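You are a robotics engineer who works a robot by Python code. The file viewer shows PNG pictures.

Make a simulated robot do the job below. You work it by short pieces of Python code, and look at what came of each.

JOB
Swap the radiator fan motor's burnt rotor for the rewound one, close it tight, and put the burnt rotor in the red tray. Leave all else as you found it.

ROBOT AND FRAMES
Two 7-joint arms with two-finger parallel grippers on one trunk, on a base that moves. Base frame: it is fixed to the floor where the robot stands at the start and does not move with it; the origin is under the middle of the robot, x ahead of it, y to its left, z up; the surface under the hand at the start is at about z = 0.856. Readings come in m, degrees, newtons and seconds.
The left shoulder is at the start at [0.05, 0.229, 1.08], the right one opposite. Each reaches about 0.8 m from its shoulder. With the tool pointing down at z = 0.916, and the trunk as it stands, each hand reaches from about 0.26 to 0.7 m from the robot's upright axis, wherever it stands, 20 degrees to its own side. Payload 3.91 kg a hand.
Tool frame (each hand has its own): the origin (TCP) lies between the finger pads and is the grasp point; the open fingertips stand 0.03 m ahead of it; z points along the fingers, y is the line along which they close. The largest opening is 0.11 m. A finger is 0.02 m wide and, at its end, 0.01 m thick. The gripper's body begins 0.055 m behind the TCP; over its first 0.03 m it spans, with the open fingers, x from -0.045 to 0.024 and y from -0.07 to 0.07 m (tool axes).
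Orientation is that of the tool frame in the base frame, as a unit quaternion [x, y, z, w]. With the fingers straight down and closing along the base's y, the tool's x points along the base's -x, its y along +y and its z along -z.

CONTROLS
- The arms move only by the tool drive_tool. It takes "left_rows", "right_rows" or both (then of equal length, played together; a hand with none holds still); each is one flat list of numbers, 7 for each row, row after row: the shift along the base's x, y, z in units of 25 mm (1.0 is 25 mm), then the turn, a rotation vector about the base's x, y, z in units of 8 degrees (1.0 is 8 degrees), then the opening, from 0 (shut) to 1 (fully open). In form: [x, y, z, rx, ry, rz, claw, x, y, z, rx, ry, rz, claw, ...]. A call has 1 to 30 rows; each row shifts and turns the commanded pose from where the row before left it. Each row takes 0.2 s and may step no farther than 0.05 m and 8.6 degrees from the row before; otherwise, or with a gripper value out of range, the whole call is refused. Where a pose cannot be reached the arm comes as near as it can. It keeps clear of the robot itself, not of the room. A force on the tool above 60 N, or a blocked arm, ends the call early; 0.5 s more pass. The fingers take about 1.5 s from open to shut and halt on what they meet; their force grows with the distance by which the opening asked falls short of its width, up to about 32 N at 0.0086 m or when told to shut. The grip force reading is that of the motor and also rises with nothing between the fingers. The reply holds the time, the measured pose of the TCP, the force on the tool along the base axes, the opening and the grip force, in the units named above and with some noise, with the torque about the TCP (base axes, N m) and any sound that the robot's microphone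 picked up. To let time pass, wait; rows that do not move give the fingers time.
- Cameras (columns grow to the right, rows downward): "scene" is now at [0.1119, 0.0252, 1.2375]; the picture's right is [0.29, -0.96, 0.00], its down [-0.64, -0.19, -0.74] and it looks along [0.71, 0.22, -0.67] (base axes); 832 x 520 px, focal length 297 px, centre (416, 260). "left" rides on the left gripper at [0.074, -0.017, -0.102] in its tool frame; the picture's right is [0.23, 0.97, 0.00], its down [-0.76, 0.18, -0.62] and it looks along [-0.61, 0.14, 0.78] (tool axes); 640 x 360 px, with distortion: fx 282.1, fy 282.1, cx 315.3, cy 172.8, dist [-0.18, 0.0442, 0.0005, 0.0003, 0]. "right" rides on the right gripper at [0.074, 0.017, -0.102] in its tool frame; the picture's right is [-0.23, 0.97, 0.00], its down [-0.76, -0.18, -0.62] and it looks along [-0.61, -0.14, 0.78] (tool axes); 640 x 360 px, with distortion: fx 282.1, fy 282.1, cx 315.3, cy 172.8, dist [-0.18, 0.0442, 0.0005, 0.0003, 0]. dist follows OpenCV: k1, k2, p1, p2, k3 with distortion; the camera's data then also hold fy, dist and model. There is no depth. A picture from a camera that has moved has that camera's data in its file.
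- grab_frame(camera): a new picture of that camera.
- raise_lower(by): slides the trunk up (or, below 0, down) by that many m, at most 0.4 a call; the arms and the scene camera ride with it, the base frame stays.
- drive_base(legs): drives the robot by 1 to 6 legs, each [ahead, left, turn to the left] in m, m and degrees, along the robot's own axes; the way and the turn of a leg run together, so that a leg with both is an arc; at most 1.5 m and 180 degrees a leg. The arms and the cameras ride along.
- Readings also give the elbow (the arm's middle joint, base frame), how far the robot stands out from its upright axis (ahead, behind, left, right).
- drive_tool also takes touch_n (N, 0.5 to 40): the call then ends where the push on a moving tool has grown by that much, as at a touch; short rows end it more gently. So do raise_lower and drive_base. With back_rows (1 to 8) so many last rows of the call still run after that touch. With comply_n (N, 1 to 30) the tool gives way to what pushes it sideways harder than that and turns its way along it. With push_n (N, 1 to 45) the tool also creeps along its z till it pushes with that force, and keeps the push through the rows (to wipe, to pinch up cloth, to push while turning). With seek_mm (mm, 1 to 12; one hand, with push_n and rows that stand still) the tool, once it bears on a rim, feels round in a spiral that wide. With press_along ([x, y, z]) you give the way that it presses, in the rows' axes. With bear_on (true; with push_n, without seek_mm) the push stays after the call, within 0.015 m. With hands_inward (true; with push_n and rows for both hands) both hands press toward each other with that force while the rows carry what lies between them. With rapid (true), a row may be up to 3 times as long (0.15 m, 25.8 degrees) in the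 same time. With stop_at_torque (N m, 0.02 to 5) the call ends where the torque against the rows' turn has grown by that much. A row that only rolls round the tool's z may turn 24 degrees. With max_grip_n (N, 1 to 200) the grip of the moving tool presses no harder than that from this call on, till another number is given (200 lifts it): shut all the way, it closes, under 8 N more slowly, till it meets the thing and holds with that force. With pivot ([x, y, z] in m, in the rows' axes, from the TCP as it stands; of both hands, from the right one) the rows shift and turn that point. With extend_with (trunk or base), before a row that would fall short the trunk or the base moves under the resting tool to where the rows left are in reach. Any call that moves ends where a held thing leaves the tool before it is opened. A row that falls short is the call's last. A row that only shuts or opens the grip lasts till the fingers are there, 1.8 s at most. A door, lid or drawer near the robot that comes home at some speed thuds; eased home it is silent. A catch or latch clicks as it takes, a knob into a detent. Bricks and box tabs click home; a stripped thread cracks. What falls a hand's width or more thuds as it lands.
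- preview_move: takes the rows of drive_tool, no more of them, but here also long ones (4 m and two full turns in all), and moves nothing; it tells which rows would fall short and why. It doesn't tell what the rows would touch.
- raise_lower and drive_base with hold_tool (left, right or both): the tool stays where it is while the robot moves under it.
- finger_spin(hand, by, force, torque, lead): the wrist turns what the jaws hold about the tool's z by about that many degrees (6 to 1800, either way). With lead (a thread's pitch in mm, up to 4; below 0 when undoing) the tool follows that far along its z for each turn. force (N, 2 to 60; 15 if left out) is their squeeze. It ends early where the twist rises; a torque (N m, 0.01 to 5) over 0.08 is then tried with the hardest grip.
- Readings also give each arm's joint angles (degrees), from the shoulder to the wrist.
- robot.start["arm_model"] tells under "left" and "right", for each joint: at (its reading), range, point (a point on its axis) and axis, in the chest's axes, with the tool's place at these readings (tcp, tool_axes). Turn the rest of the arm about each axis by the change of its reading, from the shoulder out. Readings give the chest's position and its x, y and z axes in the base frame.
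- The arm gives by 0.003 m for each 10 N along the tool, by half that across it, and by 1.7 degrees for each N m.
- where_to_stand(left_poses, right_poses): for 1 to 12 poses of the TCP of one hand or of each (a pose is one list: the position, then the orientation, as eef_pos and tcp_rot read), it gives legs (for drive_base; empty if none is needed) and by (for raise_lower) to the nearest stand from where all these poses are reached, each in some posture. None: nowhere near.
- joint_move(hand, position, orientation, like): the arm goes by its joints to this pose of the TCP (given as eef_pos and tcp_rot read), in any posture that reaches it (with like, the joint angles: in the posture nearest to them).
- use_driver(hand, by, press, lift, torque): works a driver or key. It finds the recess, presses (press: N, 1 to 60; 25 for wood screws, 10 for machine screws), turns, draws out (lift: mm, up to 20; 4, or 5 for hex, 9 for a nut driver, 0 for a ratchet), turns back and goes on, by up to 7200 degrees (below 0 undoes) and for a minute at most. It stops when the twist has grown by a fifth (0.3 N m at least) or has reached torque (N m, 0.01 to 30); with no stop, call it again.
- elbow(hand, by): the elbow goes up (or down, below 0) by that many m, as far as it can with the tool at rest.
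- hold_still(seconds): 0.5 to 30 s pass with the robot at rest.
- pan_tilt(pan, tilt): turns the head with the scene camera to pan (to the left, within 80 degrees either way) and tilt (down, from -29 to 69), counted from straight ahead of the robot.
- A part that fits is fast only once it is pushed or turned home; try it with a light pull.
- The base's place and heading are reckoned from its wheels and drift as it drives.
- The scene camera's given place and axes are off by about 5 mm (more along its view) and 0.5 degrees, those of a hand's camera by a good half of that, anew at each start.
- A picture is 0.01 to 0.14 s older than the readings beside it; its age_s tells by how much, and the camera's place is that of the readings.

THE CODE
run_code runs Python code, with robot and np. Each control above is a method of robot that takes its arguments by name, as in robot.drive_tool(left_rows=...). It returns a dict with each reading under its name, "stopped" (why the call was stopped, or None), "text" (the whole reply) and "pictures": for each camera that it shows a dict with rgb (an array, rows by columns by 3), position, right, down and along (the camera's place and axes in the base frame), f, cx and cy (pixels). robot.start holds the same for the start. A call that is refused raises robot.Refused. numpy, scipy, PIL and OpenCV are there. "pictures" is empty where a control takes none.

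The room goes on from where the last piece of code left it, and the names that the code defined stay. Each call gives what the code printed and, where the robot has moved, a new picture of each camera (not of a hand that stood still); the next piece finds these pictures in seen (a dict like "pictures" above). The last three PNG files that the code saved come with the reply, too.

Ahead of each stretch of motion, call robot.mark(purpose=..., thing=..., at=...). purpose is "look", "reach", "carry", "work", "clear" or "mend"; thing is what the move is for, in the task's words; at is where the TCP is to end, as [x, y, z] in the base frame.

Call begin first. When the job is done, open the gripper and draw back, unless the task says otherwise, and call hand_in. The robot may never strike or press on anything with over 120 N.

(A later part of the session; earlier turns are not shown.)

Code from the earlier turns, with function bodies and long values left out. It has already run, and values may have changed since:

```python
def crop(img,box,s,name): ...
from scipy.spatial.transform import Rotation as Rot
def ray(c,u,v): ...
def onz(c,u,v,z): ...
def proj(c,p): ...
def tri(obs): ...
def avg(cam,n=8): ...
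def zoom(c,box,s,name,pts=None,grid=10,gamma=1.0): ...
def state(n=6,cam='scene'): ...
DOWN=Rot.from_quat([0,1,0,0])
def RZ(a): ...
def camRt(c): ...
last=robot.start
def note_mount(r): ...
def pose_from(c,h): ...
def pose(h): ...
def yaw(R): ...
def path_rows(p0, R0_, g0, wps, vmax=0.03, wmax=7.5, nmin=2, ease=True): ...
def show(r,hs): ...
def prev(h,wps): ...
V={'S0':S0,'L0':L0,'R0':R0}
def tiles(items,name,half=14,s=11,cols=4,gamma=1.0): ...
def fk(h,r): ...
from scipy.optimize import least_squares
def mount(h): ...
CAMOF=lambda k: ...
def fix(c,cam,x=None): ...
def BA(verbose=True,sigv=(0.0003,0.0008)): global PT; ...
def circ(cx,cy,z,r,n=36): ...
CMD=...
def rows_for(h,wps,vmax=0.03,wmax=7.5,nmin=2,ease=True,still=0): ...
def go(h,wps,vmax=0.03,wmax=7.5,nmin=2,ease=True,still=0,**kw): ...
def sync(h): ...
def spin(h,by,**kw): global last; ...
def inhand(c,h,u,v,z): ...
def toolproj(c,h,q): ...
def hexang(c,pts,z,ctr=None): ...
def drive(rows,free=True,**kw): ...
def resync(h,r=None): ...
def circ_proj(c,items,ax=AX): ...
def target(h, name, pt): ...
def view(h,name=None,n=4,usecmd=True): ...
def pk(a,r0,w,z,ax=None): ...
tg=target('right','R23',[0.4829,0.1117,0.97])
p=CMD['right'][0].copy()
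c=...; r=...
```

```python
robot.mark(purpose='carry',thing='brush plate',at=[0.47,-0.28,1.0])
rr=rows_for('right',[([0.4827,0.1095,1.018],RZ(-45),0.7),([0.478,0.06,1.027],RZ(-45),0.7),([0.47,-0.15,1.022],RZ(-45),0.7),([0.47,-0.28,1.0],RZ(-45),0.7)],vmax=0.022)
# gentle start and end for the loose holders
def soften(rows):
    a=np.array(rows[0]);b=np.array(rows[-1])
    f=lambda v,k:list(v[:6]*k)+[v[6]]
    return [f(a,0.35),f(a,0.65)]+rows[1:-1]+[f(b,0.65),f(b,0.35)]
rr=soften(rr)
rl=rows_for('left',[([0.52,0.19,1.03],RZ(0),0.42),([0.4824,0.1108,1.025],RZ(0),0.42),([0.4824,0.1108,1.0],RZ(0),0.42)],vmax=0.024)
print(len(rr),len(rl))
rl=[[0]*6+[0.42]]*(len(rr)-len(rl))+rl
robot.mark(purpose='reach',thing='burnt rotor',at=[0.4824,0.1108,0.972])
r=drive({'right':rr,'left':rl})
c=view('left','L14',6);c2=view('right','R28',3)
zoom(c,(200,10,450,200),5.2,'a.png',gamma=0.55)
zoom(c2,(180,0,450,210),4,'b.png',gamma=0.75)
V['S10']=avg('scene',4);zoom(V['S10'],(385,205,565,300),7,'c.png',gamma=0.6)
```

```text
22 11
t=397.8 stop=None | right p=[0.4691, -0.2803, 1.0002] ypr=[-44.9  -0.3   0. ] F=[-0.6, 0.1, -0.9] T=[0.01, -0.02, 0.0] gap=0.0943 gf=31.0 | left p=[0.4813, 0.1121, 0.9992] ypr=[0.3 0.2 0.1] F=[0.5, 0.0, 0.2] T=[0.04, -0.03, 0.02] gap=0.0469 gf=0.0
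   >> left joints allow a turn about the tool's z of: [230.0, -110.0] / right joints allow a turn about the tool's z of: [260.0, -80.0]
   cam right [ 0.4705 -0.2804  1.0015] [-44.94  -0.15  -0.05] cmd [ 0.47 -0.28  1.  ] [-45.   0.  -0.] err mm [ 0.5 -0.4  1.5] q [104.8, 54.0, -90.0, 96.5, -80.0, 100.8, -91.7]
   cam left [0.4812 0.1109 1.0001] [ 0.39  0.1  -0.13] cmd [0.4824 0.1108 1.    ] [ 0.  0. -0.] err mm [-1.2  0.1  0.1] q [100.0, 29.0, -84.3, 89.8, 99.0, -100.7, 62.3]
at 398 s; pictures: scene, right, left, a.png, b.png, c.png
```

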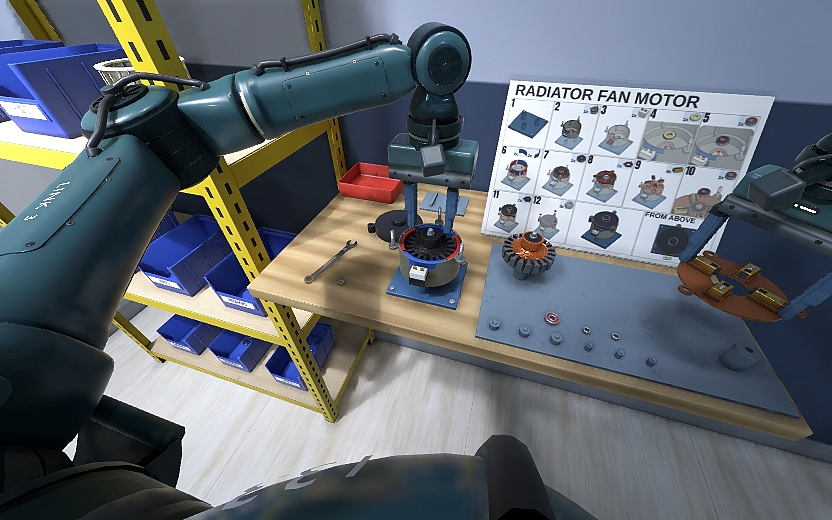

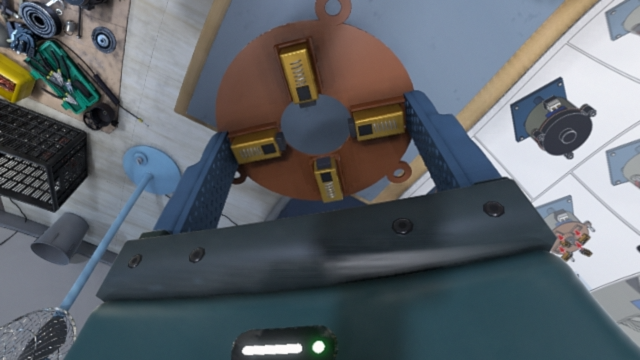

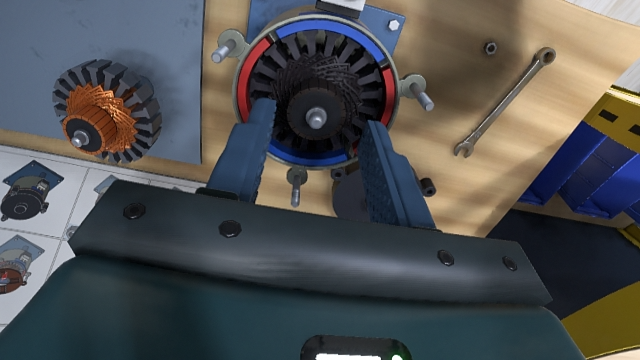

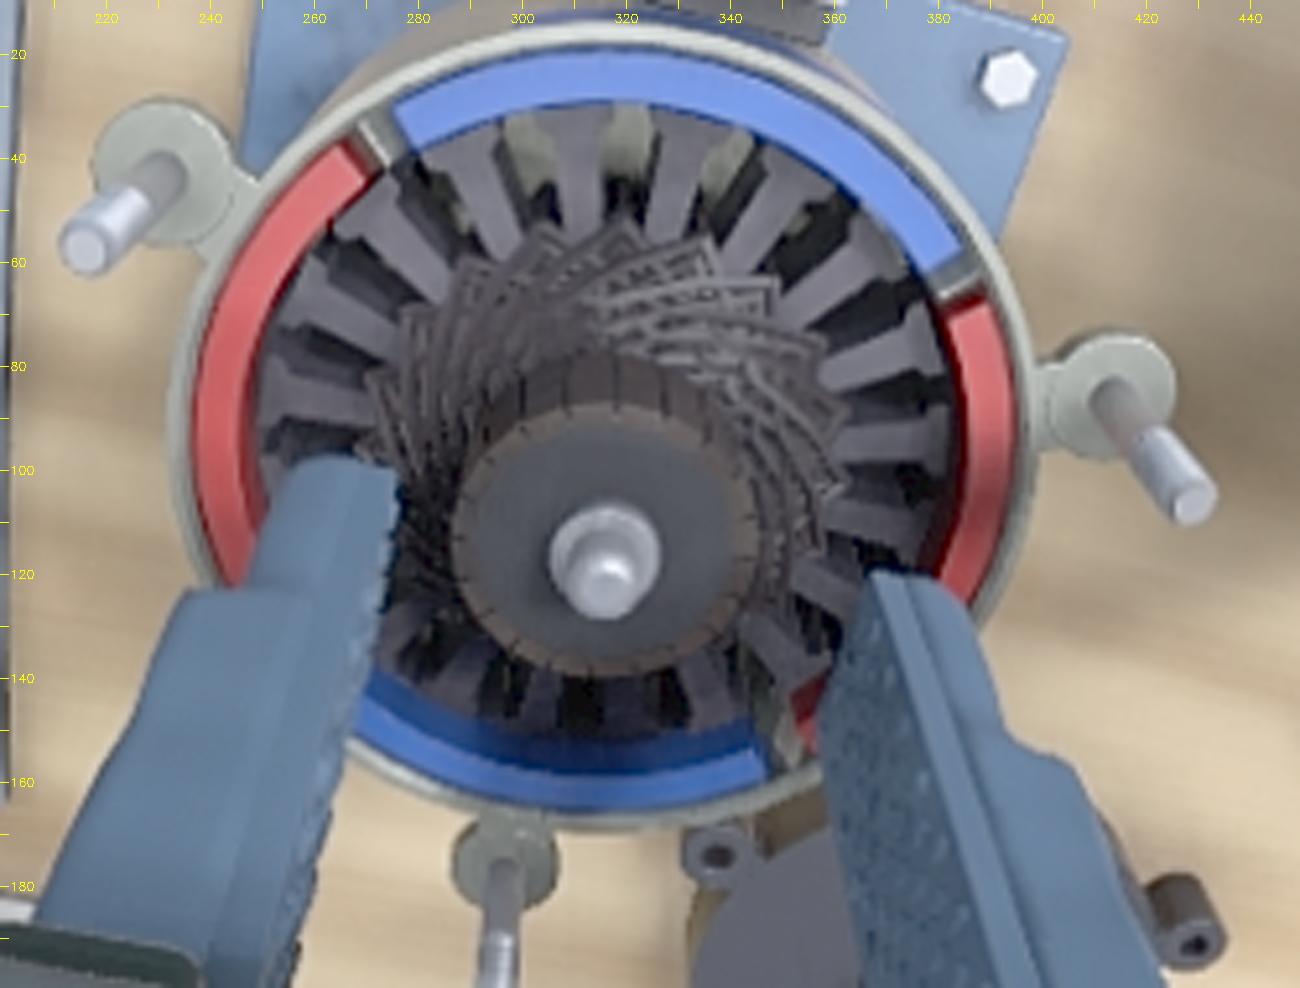

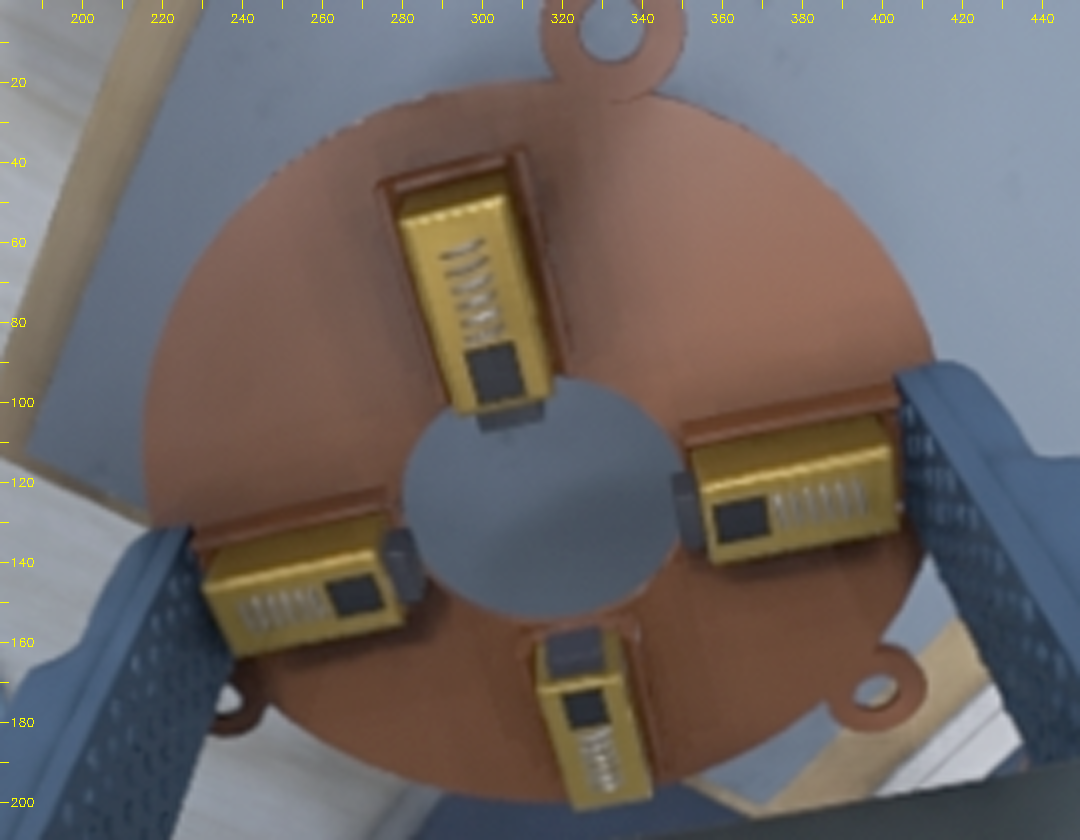

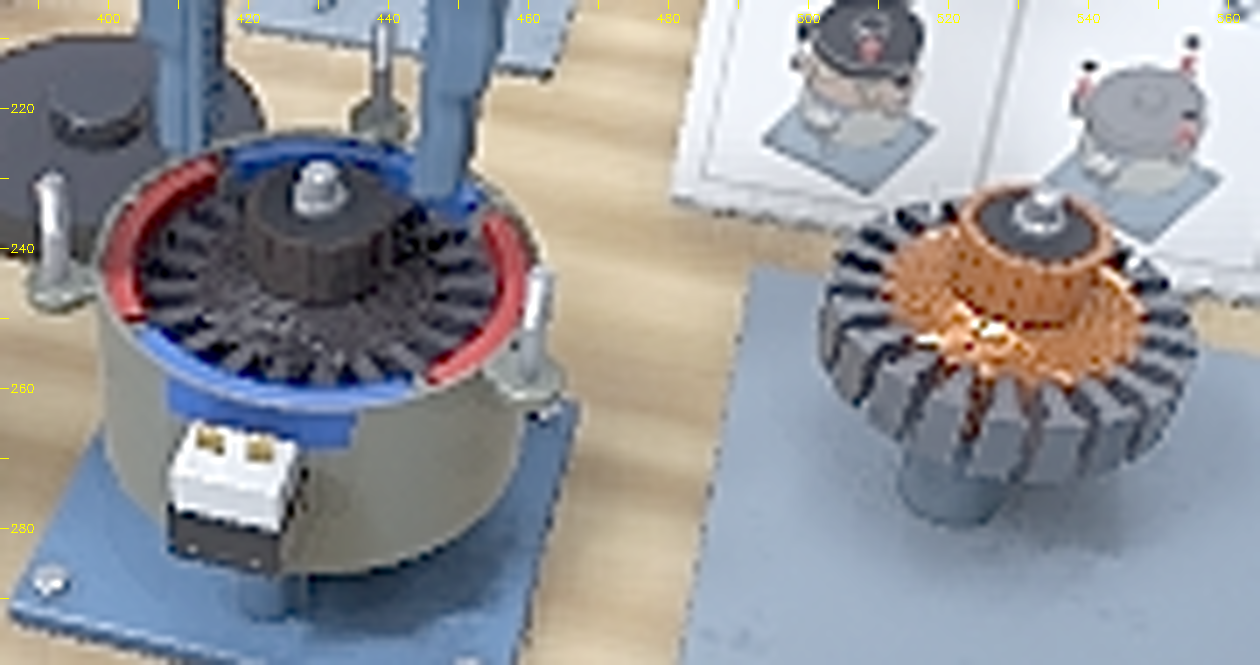

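```python
def fitcirc(c,uvs,z):
    Q=np.array([onz(c,u,v,z)[:2] for u,v in uvs]);A=np.c_[2*Q,np.ones(len(Q))]
    s=np.linalg.lstsq(A,(Q**2).sum(1),rcond=None)[0];r=np.sqrt(s[2]+s[0]**2+s[1]**2)
    return s[:2],r,np.linalg.norm(Q-s[:2],axis=1)-r
def edgefit(c,ctr,z,r,span=0.0015,sign=0,ang=(0,360),chan=None,n=120,it=2,minamp=4):
    # refine a horizontal circle on image edges; sign +1: brighter outside
    from scipy.ndimage import map_coordinates,gaussian_filter1d
    img=c['rgb'].astype(float);g=img.mean(2) if chan is None else img@np.array(chan,float)
    ctr=np.array(ctr[:2],float)
    A=np.radians(np.concatenate([np.linspace(a,b,max(5,int(n*(b-a)/360))) for a,b in np.reshape(ang,(-1,2))]))
    for k in range(it):
        Q=[];rs=np.linspace(-span,span,41)
        for a in A:
            d=np.array([np.cos(a),np.sin(a)]);pts=np.c_[ctr+np.outer(r+rs,d),np.full(41,z)];uv=proj(c,pts)
            if uv.min()<1 or uv[:,0].max()>g.shape[1]-2 or uv[:,1].max()>g.shape[0]-2: continue
            s=map_coordinates(g,[uv[:,1],uv[:,0]],order=3 if False else 1);ds=gaussian_filter1d(s,2.5,order=1,mode='nearest')
            ds=np.abs(ds) if sign==0 else ds*sign
            j=np.argmax(ds)
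            if 1<j<39 and ds[j]*10>minamp: Q.append(ctr+(r+rs[j])*d)
        Q=np.array(Q)
        s=least_squares(lambda x:np.linalg.norm(Q-x[:2],axis=1)-x[2],[*ctr,r],loss='soft_l1',f_scale=0.0001,x_scale=0.001)
        ctr=s.x[:2];r=s.x[2]
    return ctr,r,len(Q),np.median(np.abs(s.fun))
c=fix(V['L14'],'left')
print('studs',onz(c,216.2,56.6,0.9675),onz(c,429,105.8,0.9675),'shaft tip',onz(c,316,122.5,0.9635))
for z in(0.953,0.954,0.955): print('comm',z,fitcirc(c,[(286.3,113.5),(345.7,113.5),(317,87.2),(315,139.7),(295,95),(337,132)],z)[:2])
for z in(0.938,0.9395): print('housing',z,fitcirc(c,[(231.7,92),(399.3,92),(317,13.5),(313,169.6)],z)[:2],'magnets in',fitcirc(c,[(317,29),(244.5,92),(386,92),(312,158.3)],z)[:2])
for z in(0.936,0.938,0.940): print('comm base',z,onz(c,317.3,77,z))
print(CMD['left'][0],pose_from(V['L14'],'left')[0])
```

```text
studs [0.4574 0.0557 0.9675] [0.4573 0.1647 0.9675] shaft tip [0.4835 0.1104 0.9635]
comm 0.953 (array([0.4842, 0.1106]), np.float64(0.016954362658680867))
comm 0.954 (array([0.4837, 0.1105]), np.float64(0.016838938472676))
comm 0.955 (array([0.4832, 0.1103]), np.float64(0.016723514286673555))
housing 0.938 (array([0.4836, 0.1102]), np.float64(0.05209237677686551)) magnets in (array([0.4826, 0.1098]), np.float64(0.043418330396874386))
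housing 0.9395 (array([0.4829, 0.11  ]), np.float64(0.05160970457318985)) magnets in (array([0.482 , 0.1097]), np.float64(0.04301602928279577))
comm base 0.936 [0.4678 0.1075 0.936 ]
comm base 0.938 [0.4672 0.1073 0.938 ]
comm base 0.94 [0.4665 0.1071 0.94  ]
[0.4821 0.111  0.9999] [0.4817 0.1112 0.9998]
at 398 s; pictures: none, as the robot has not moved
```

```python
tg=target('left','L14',[0.4828,0.1103,0.97]);print(tg)
r=go('left',[([tg[0],tg[1],0.9725],RZ(0),0.39)],vmax=0.008,touch_n=4)
c=view('left','L15',3)
r=drive({'left':[[0]*7]*2},free=False)
c=view('left','L16',4);ROT0=[CMD['left'][0].copy(),CMD['left'][1]]
zoom(c,(200,10,450,200),5,'a.png',gamma=0.55)
robot.mark(purpose='work',thing='burnt rotor',at=[tg[0],tg[1],1.05])
p=CMD['left'][0].copy()
r=go('left',[(p+[0,0,0.012],None,0)],vmax=0.002,ease=False,touch_n=20,free=False,still=3)
c=view('left','L17',4)
zoom(c,(200,10,450,200),5,'b.png',gamma=0.55)
```

```text
[0.4832 0.11   0.9701]
t=399.6 stop=None | left p=[0.4834, 0.1103, 0.9695] ypr=[0.3 0.2 0.1] F=[0.2, -0.5, 0.0] T=[0.02, 0.02, 0.01] gap=0.0435 gf=0.0
   >> left joints allow a turn about the tool's z of: [230.0, -110.0]
   cam left [0.4831 0.1091 0.9723] [ 0.34  0.12 -0.18] cmd [0.4832 0.11   0.9725] [ 0.  0. -0.] err mm [-0.1 -0.9 -0.2] q [97.2, 29.3, -85.4, 90.8, 96.6, -98.1, 62.4]
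t=400.4 stop=None | left p=[0.4835, 0.1104, 0.9697] ypr=[0.3 0.2 0.1] F=[0.1, 1.3, 0.4] T=[-0.03, -0.01, 0.0] gap=0.0334 gf=32.2
   >> left joints allow a turn about the tool's z of: [230.0, -110.0]
   cam left [0.4831 0.1092 0.9725] [ 0.35  0.11 -0.18] cmd [0.4832 0.11   0.9722] [ 0.  0. -0.] err mm [-0.1 -0.7  0.3] q [97.2, 29.3, -85.4, 90.7, 96.6, -98.2, 62.4]
t=402.6 stop=None | left p=[0.4838, 0.1099, 0.9828] ypr=[0.3 0.3 0.1] F=[-0.4, 0.1, -5.5] T=[0.01, 0.03, 0.0] gap=0.0334 gf=31.9
   >> left joints allow a turn about the tool's z of: [230.0, -110.0]
   cam left [0.4843 0.1088 0.984 ] [ 0.33  0.19 -0.05] cmd [0.4832 0.11   0.9842] [ 0.  0. -0.] err mm [ 1.  -1.1 -0.1] q [98.2, 28.9, -84.6, 89.8, 97.5, -99.5, 62.2]
at 403 s; pictures: scene, left, a.png, b.png
```

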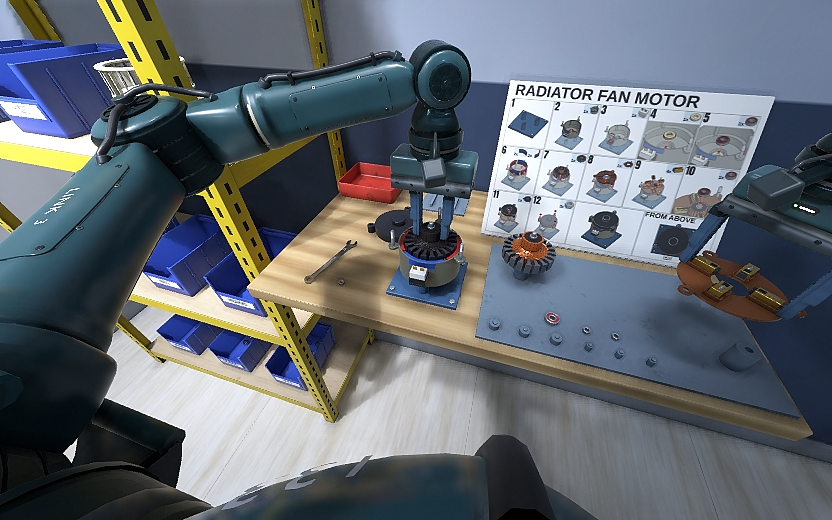

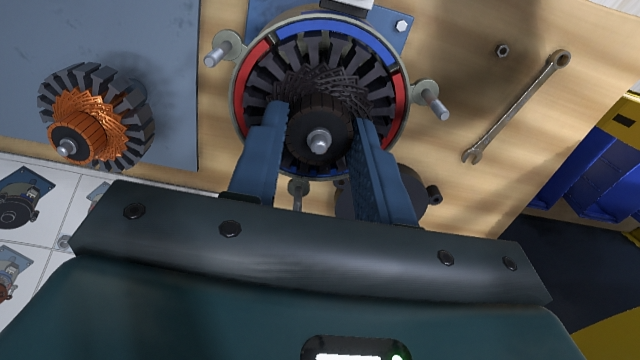

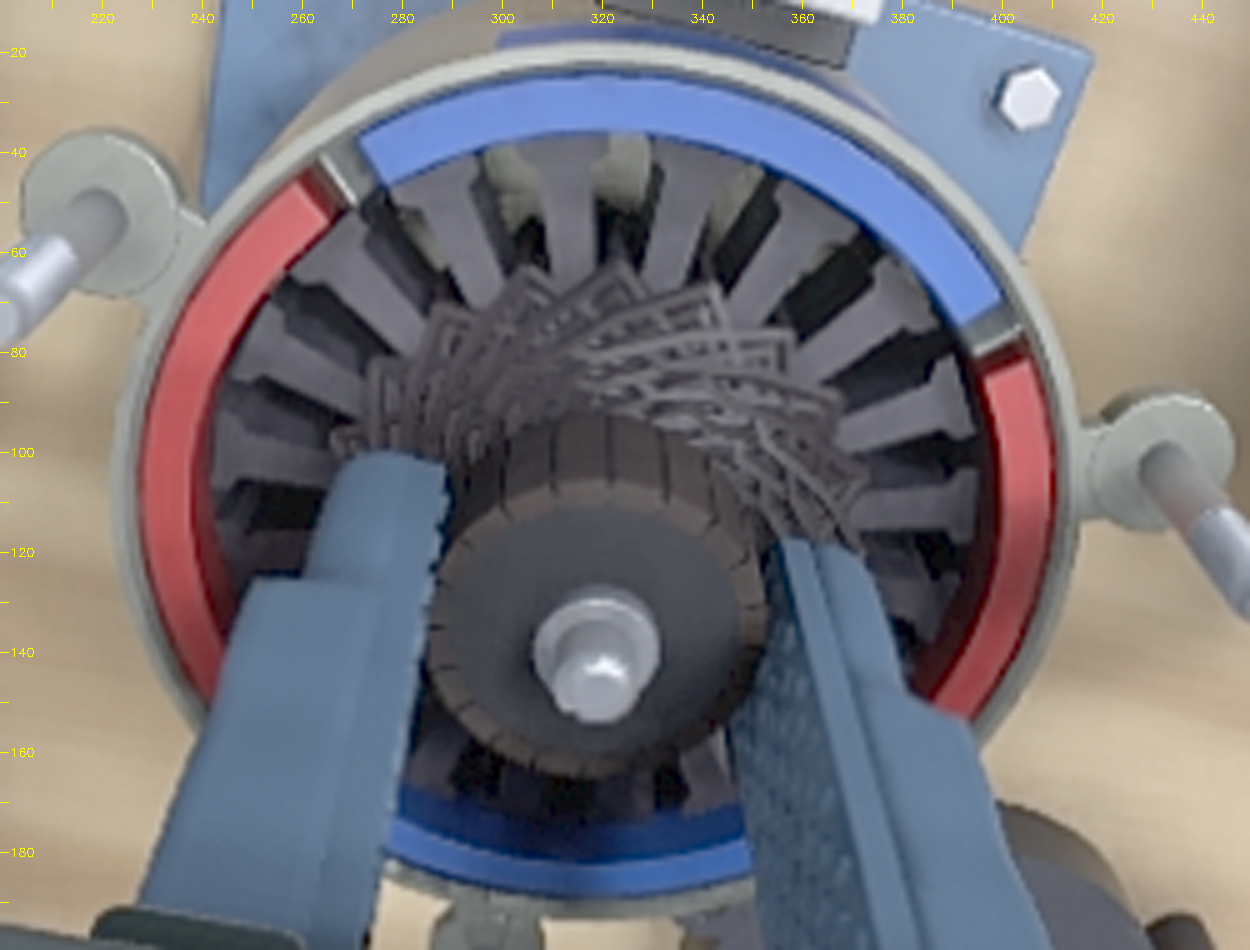

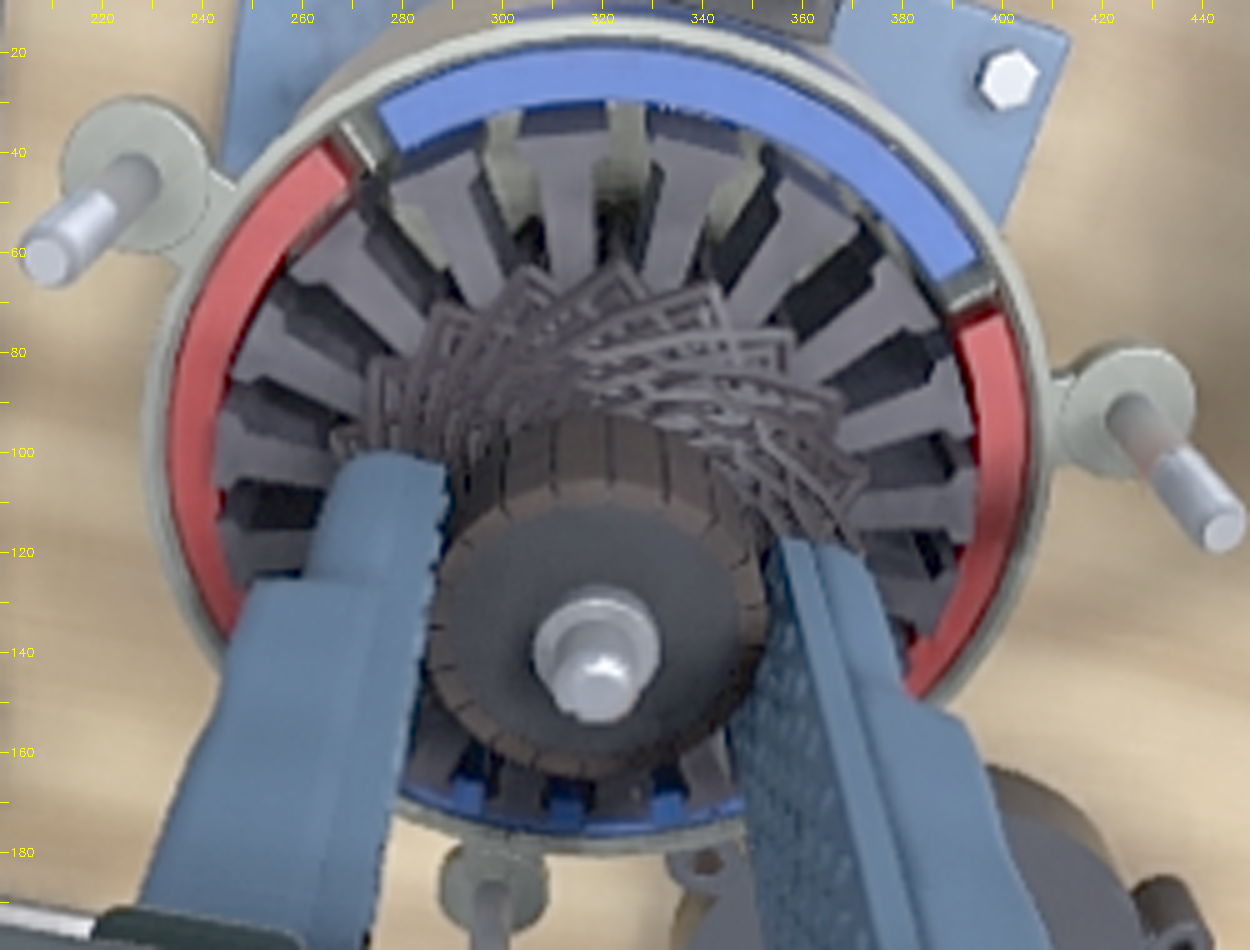

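```python
p=ROT0[0].copy()
prev('left',[(p+[0,0,0.05],None,0),(p+[0,0,0.09],None,0),(p+[0,0,0.11],None,0)])
r=go('left',[(p+[0,0,0.05],None,0)],vmax=0.005,ease=False,touch_n=8,free=False)
if not r['stopped']:
    r=go('left',[(p+[0,0,0.095],None,0)],vmax=0.015,free=False,still=3)
c=view('left','L18',4)
zoom(c,(200,10,450,200),4,'a.png',gamma=0.55)
V['S11']=avg('scene',6);zoom(V['S11'],(380,140,480,290),7.5,'b.png',gamma=0.55)
```

```text
every row is in reach
t=404.6 stop=None | left p=[0.4829, 0.1109, 1.0208] ypr=[ 0.3  0.2 -0. ] F=[-0.1, 0.4, -4.4] T=[-0.02, -0.02, -0.02] gap=0.0334 gf=32.2
   >> left joints allow a turn about the tool's z of: [230.0, -110.0]
   cam left [0.4828 0.1105 1.0235] [ 0.33  0.19 -0.13] cmd [0.4832 0.11   1.0222] [ 0.  0. -0.] err mm [-0.5  0.5  1.3] q [101.4, 28.0, -82.3, 87.4, 99.9, -103.5, 61.6]
t=406.1 stop=None | left p=[0.4832, 0.1113, 1.0661] ypr=[ 0.3  0.2 -0. ] F=[-0.2, 0.2, -4.9] T=[-0.04, 0.0, -0.02] gap=0.0334 gf=32.0
   >> left joints allow a turn about the tool's z of: [230.0, -140.0]
   cam left [0.4842 0.1111 1.0682] [ 0.34  0.11 -0.15] cmd [0.4832 0.11   1.0672] [ 0.  0. -0.] err mm [1.  1.1 1. ] q [110.2, 26.5, -86.9, 83.0, 107.0, -104.0, 59.3]
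at 406 s; pictures: scene, left, a.png, b.png
```

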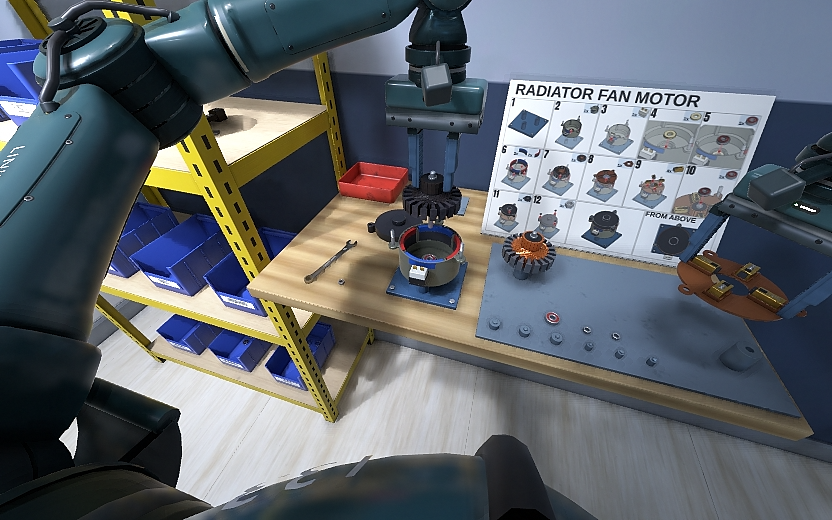

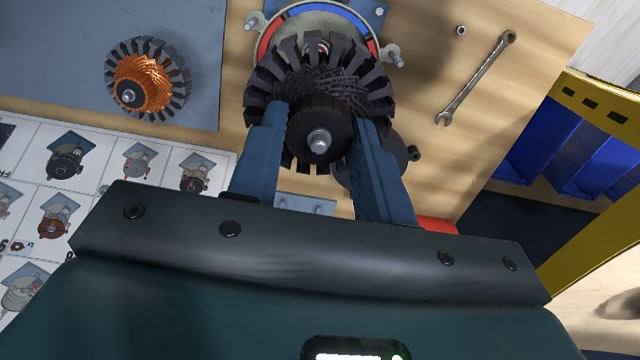

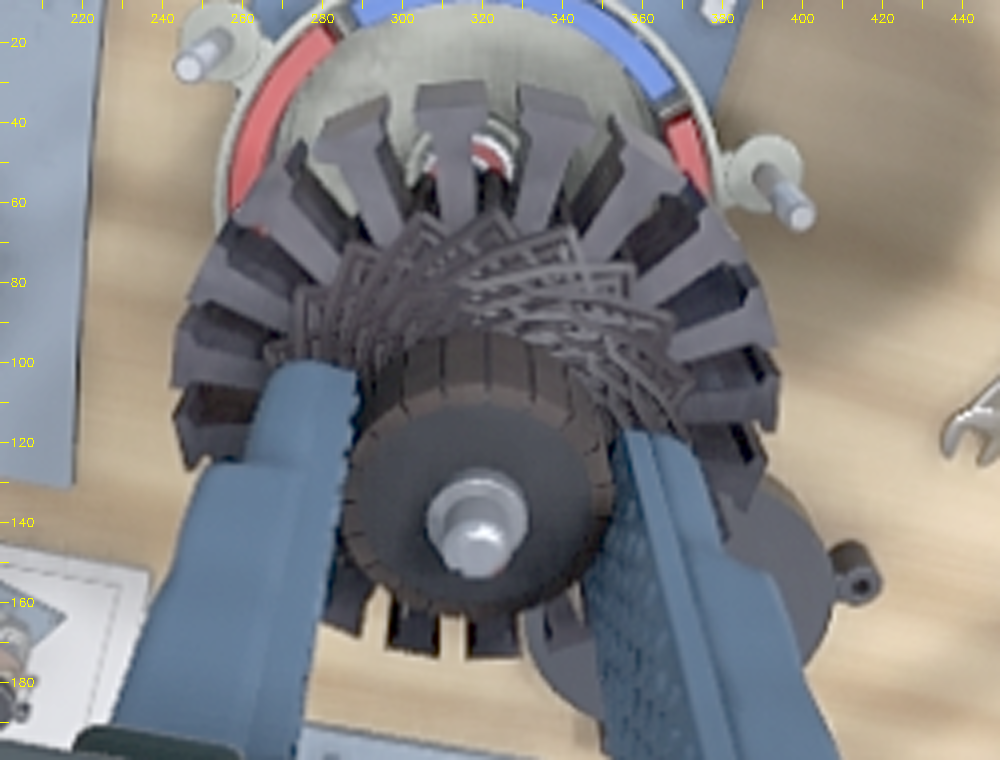

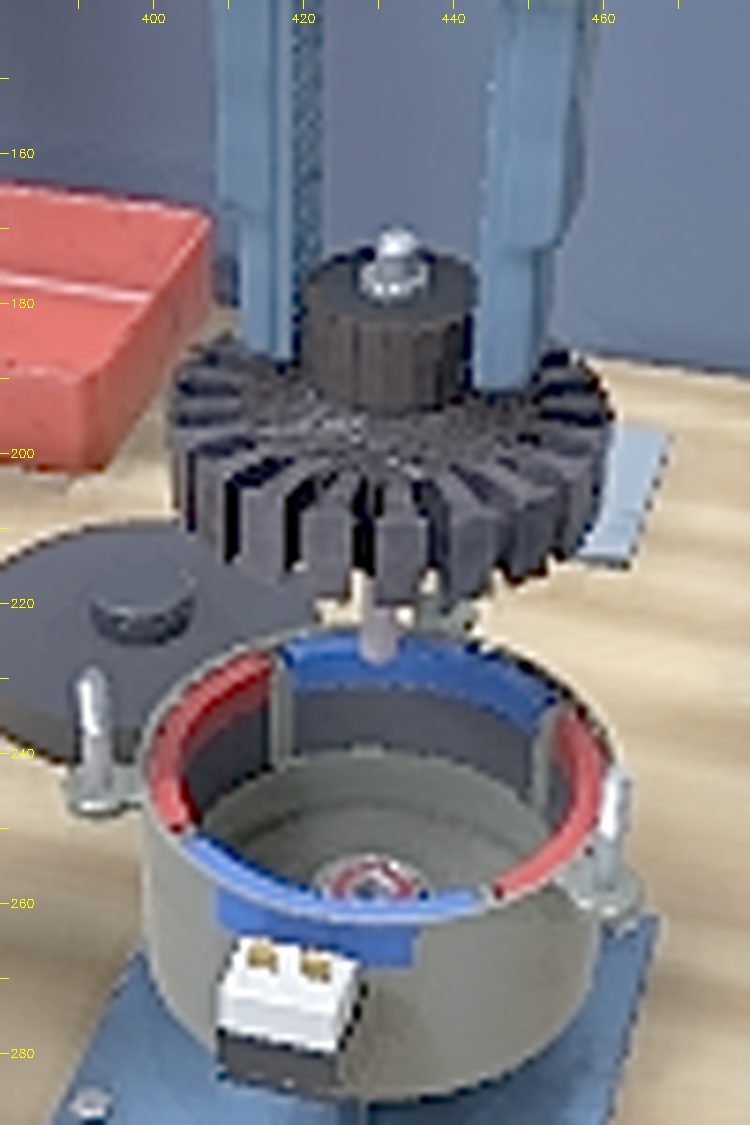

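```python
cs=fix(V['S11'],'scene')
def onaxis(c,u,v,ax,r=0):
    # height at which the ray passes the vertical line, r nearer to the camera
    o,d=ray(c,u,v);h=d[:2]/np.linalg.norm(d[:2]);s=((np.array(ax[:2])-o[:2])@h-r)/np.linalg.norm(d[:2]);return o+d*s
ax=[0.4832,0.1105]
for n,u,v,rr_ in [('tip top',432.5,171,0),('comm top front',432,182.5,0.0167),('comm base',431.5,193.8,0.0167),('lam top front',432.5,208.5,0.042),('lam bot front',432.3,219.3,0.042),('shaft end',430,227.6,0.003),('low bearing',429.3,257,0),('rim front',429.5,262.3,0.0517)]:
    print(n,onaxis(cs,u,v,ax,rr_))
c18=fix(V['L18'],'left')
zt=CMD['left'][0][2]
for z in(0.046,0.044,0.042): print('lam',z,fitcirc(c18,[(242,106),(393.8,100),(312,36),(320,174),(276,52),(363,50)],zt-z)[:2])
c12=fix(V['R12'],'right');cs5=fix(V['S5'],'scene');c13=fix(V['L13'],'left')
zoom(V['S5'],(330,150,420,210),12,'a.png');zoom(V['L13'],(240,140,400,240),7,'b.png')
print('tray FL rim',tri([(c12,609.5,174),(fix(V['S0'],'scene'),338.3,181.8)]))
```

```text
tip top [0.4833 0.1103 1.059 ]
comm top front [0.467  0.1064 1.0506]
comm base [0.467  0.1065 1.0336]
lam top front [0.4429 0.0984 1.026 ]
lam bot front [0.443  0.0981 1.0088]
shaft end [0.4802 0.1103 0.9666]
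low bearing [0.4832 0.1105 0.9027]
rim front [0.4332 0.0974 0.9376]
lam 0.046 (array([0.4854, 0.1113]), np.float64(0.043361540942002716))
lam 0.044 (array([0.4844, 0.111 ]), np.float64(0.04276797471808499))
lam 0.042 (array([0.4834, 0.1107]), np.float64(0.04217440849417672))
tray FL rim (array([0.702 , 0.4044, 0.8927]), [array([-0.2, -0.1]), array([-0. , -0.1])])
at 406 s; pictures: a.png, b.png
```

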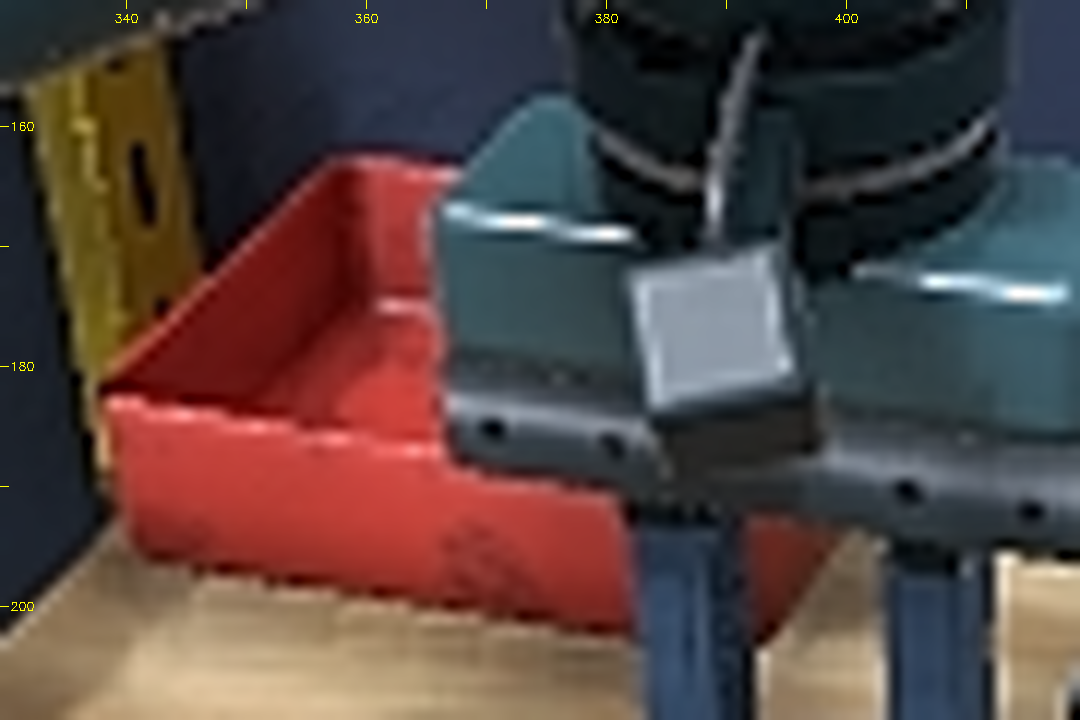

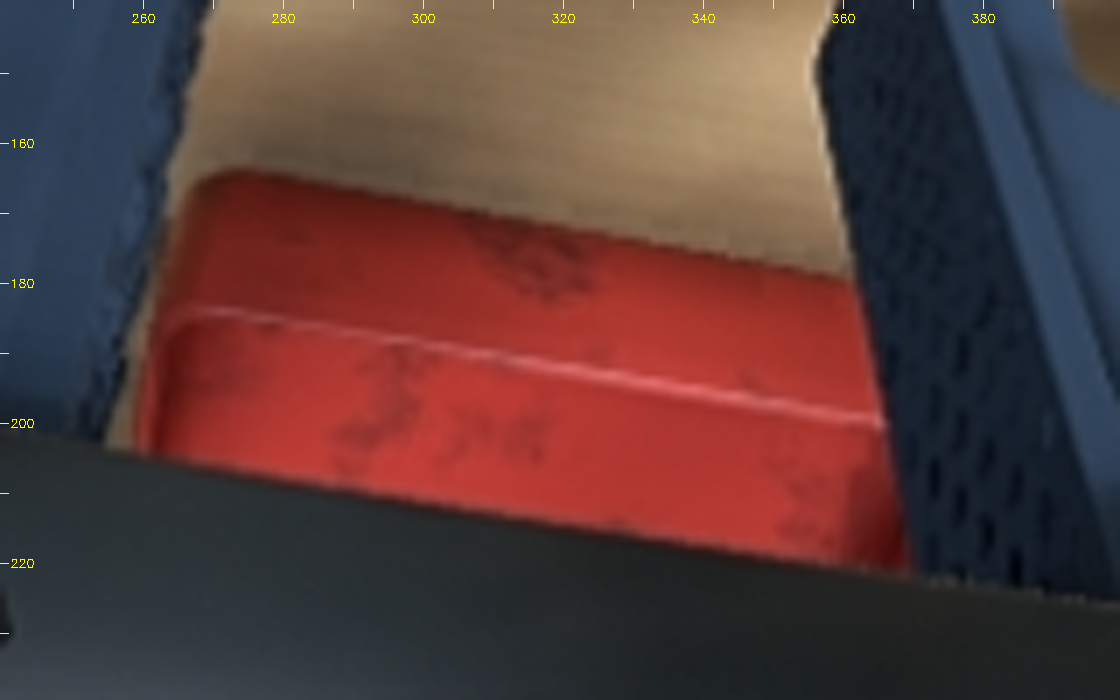

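```python
def TILT(a,yw=0): return Rot.from_euler('z',yw,degrees=True)*Rot.from_euler('y',-a,degrees=True)*DOWN
print(TILT(47).apply([0,0,1]))
cs0=fix(V['S0'],'scene')
print('tray rim',[onz(cs0,u,v,0.8927) for u,v in [(338.3,181.8),(392.5,190.5),(407.5,168.5)]],onz(fix(V['S5'],'scene'),357.5,162.3,0.8927))
wp=[([0.51,0.14,1.075],TILT(4),0),([0.60,0.24,1.06],TILT(22),0),([0.70,0.325,1.02],TILT(43),0),([0.725,0.334,0.99],TILT(47),0),([0.725,0.334,0.945],TILT(47),0)]
prev('left',wp+[([0.725,0.334,0.92],TILT(47),0)])
```

```text
[ 0.7314  0.     -0.682 ]
tray rim [array([0.7016, 0.404 , 0.8927]), array([0.6997, 0.2598, 0.8927]), array([0.8224, 0.2632, 0.8927])] [0.823  0.4099 0.8927]
every row is in reach
at 406 s; pictures: scene
```

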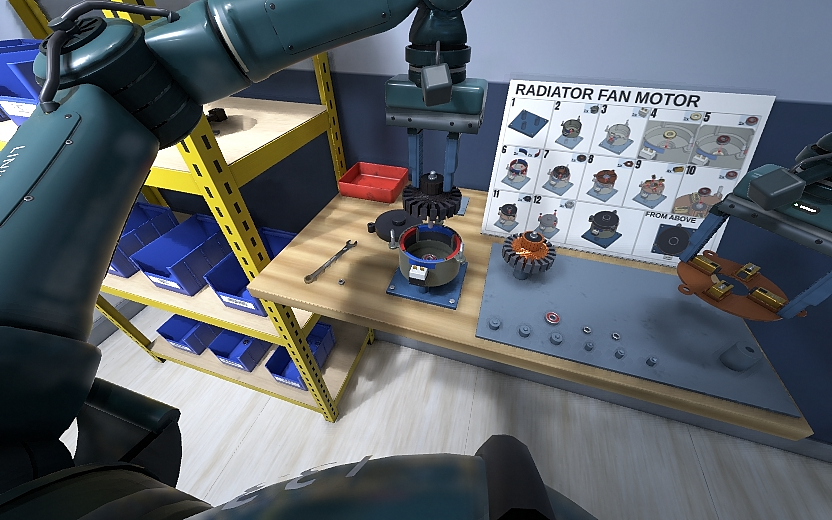

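```python
zoom(V['L0'],(420,50,640,360),3.2,'a.png')
def bearing(c,u,v):
    o,d=ray(c,u,v);return o[:2],d[:2]/np.linalg.norm(d[:2])
for uv in [(156,70),(203,165),(258,272),(178,56),(270,260)]:
    o,d=bearing(cs0,*uv);print(uv,[np.round(o+d*(y-o[1])/d[1],3) for y in(0.42,0.44,0.46)])
c0=fix(V['L0'],'left')
for uv in [(443,92),(580,300),(520,210),(640,262),(452,80),(640,330)]:
    o,d=bearing(c0,*uv);print('L',uv,[np.round(o+d*(y-o[1])/d[1],3) for y in(0.42,0.44,0.46)])
print(last['left_elbow'])
```

```text
(156, 70) [array([0.404, 0.42 ]), array([0.418, 0.44 ]), array([0.433, 0.46 ])]
(203, 165) [array([0.402, 0.42 ]), array([0.417, 0.44 ]), array([0.431, 0.46 ])]
(258, 272) [array([0.404, 0.42 ]), array([0.419, 0.44 ]), array([0.433, 0.46 ])]
(178, 56) [array([0.438, 0.42 ]), array([0.454, 0.44 ]), array([0.471, 0.46 ])]
(270, 260) [array([0.439, 0.42 ]), array([0.455, 0.44 ]), array([0.472, 0.46 ])]
L (443, 92) [array([0.422, 0.42 ]), array([0.432, 0.44 ]), array([0.441, 0.46 ])]
L (580, 300) [array([0.439, 0.42 ]), array([0.45, 0.44]), array([0.461, 0.46 ])]
L (520, 210) [array([0.437, 0.42 ]), array([0.448, 0.44 ]), array([0.459, 0.46 ])]
L (640, 262) [array([0.401, 0.42 ]), array([0.408, 0.44 ]), array([0.416, 0.46 ])]
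L (452, 80) [array([0.403, 0.42 ]), array([0.41, 0.44]), array([0.418, 0.46 ])]
L (640, 330) [array([0.425, 0.42 ]), array([0.435, 0.44 ]), array([0.445, 0.46 ])]
[0.3191, 0.3528, 1.1788]
at 406 s; pictures: a.png
```

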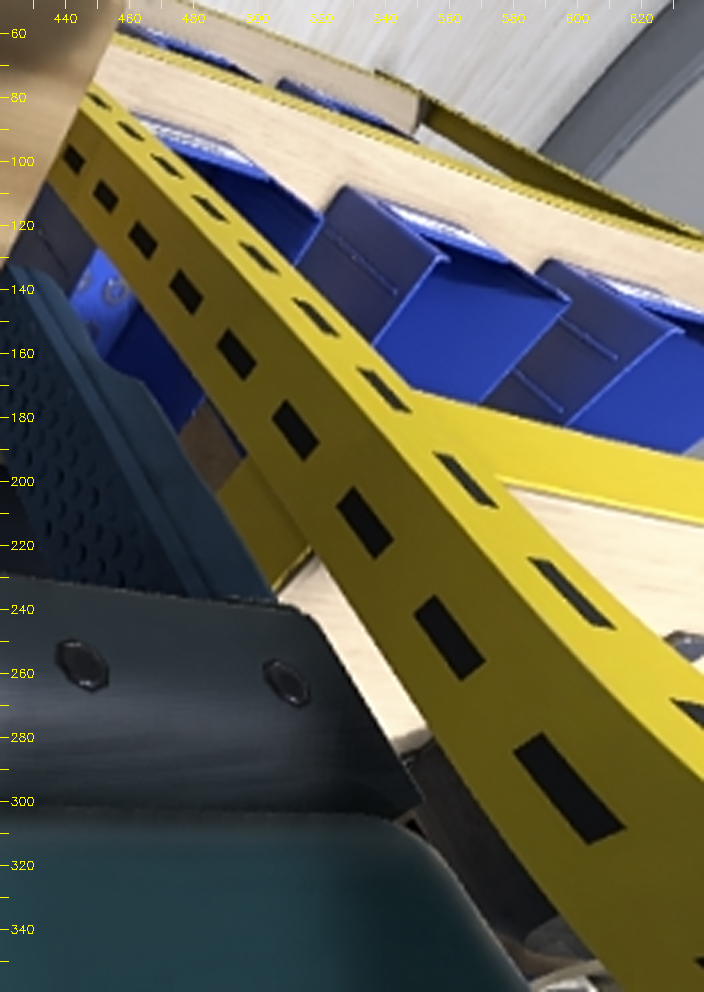

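```python
robot.mark(purpose='carry',thing='burnt rotor',at=[0.728,0.318,0.926])
wp=[([0.51,0.135,1.075],TILT(4,3),0),([0.60,0.215,1.06],TILT(22,13),0),([0.70,0.30,1.02],TILT(43,23),0),([0.728,0.318,0.99],TILT(47,25),0),([0.728,0.318,0.94],TILT(47,25),0)]
prev('left',wp+[([0.728,0.318,0.92],TILT(47,25),0)])
r=go('left',wp,vmax=0.024,wmax=5.5,free=False)
print(r['left_elbow'])
c=view('left','L19',3)
V['S12']=avg('scene',4);zoom(V['S12'],(320,120,440,230),9,'a.png',gamma=0.7)
```

```text
every row is in reach
t=410.1 stop=None | left p=[0.7271, 0.3186, 0.9376] ypr=[ 34.6 -41.1  24.2] F=[-0.7, 0.0, -4.5] T=[-0.07, 0.11, 0.0] gap=0.0334 gf=32.1
   >> left joints allow a turn about the tool's z of: [240.0, -110.0]
   cam left [0.7265 0.3156 0.9403] [ 34.53 -41.3   24.03] cmd [0.728 0.318 0.94 ] [ 34.36 -41.52  24.38] err mm [-1.5 -2.4  0.3] q [94.0, 31.1, -100.7, 57.8, 56.0, -58.7, 65.4]
[0.3233, 0.372, 1.0946]
at 410 s; pictures: scene, left, a.png
```

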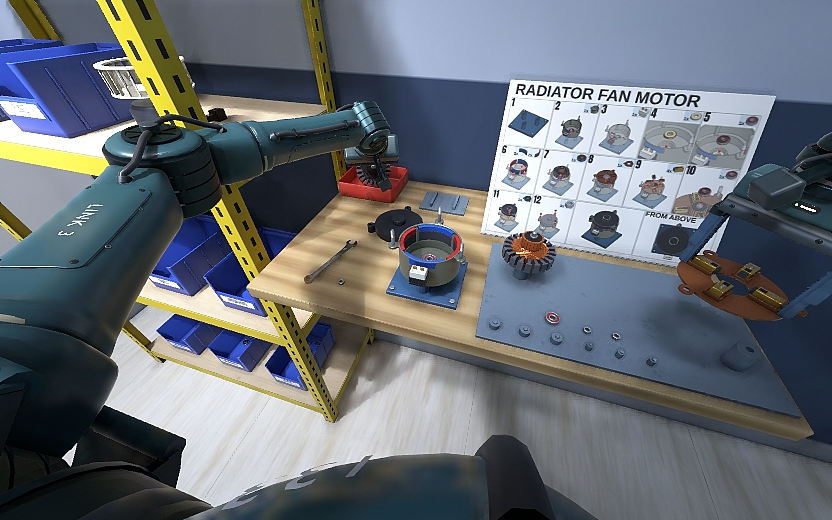

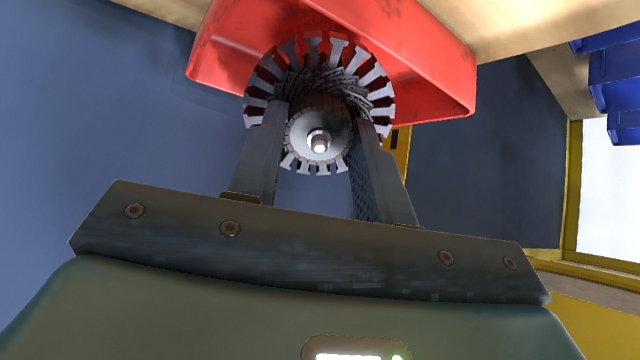

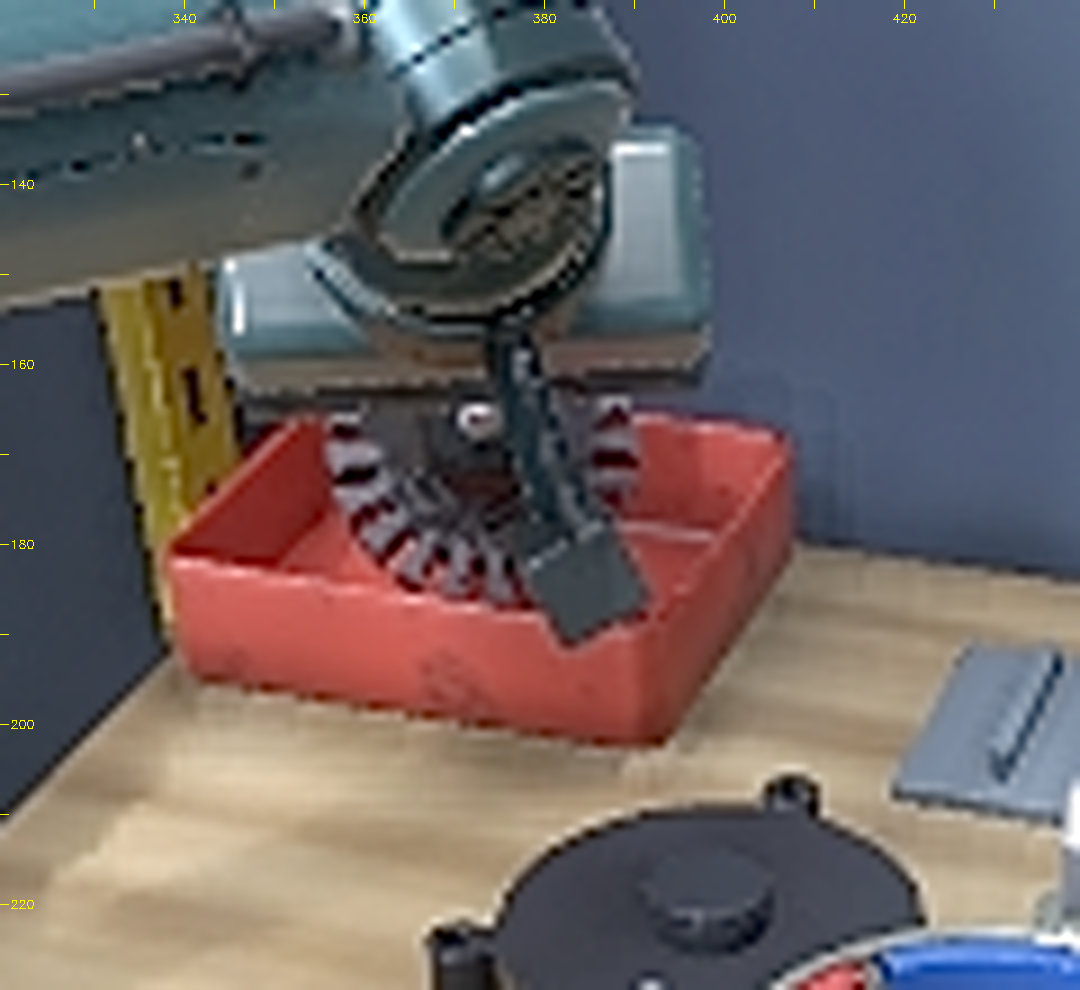

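```python
r=go('left',[([0.728,0.318,0.915],None,0)],vmax=0.003,ease=False,touch_n=5,free=False)
r=robot.hold_still(seconds=0.5);last=r;show(r,['left'])
c=view('left','L20',3)
zoom(c,(180,0,480,200),4,'b.png',gamma=0.7)
```

```text
t=412.0 stop=stopped in row 7 (left hand): the force on the tool changed by as much as was asked; the commanded pose now lies on the row's line, as far along as the tool got | left p=[0.7288, 0.3184, 0.9252] ypr=[ 34.7 -41.2  24.4] F=[0.1, 0.1, -0.7] T=[-0.05, 0.12, 0.03] gap=0.0334 gf=32.2
   >> left joints allow a turn about the tool's z of: [240.0, -110.0] / stopped in row 7 (left hand): the force on the tool changed by as much as was asked; the commanded pose now lies on the row's line, as far along as the tool got
   cam left [0.7291 0.3173 0.9289] [ 34.67 -41.49  24.34] cmd [0.728  0.318  0.9289] [ 34.36 -41.52  24.38] err mm [ 1.1 -0.7  0. ] q [93.8, 30.8, -102.6, 57.4, 56.3, -57.1, 66.5]
t=412.6 stop=None | left p=[0.7289, 0.3184, 0.9252] ypr=[ 34.7 -41.2  24.4] F=[-1.3, 0.4, -2.4] T=[-0.06, 0.12, 0.01] gap=0.0334 gf=32.1
at 413 s; pictures: scene, left, b.png
```

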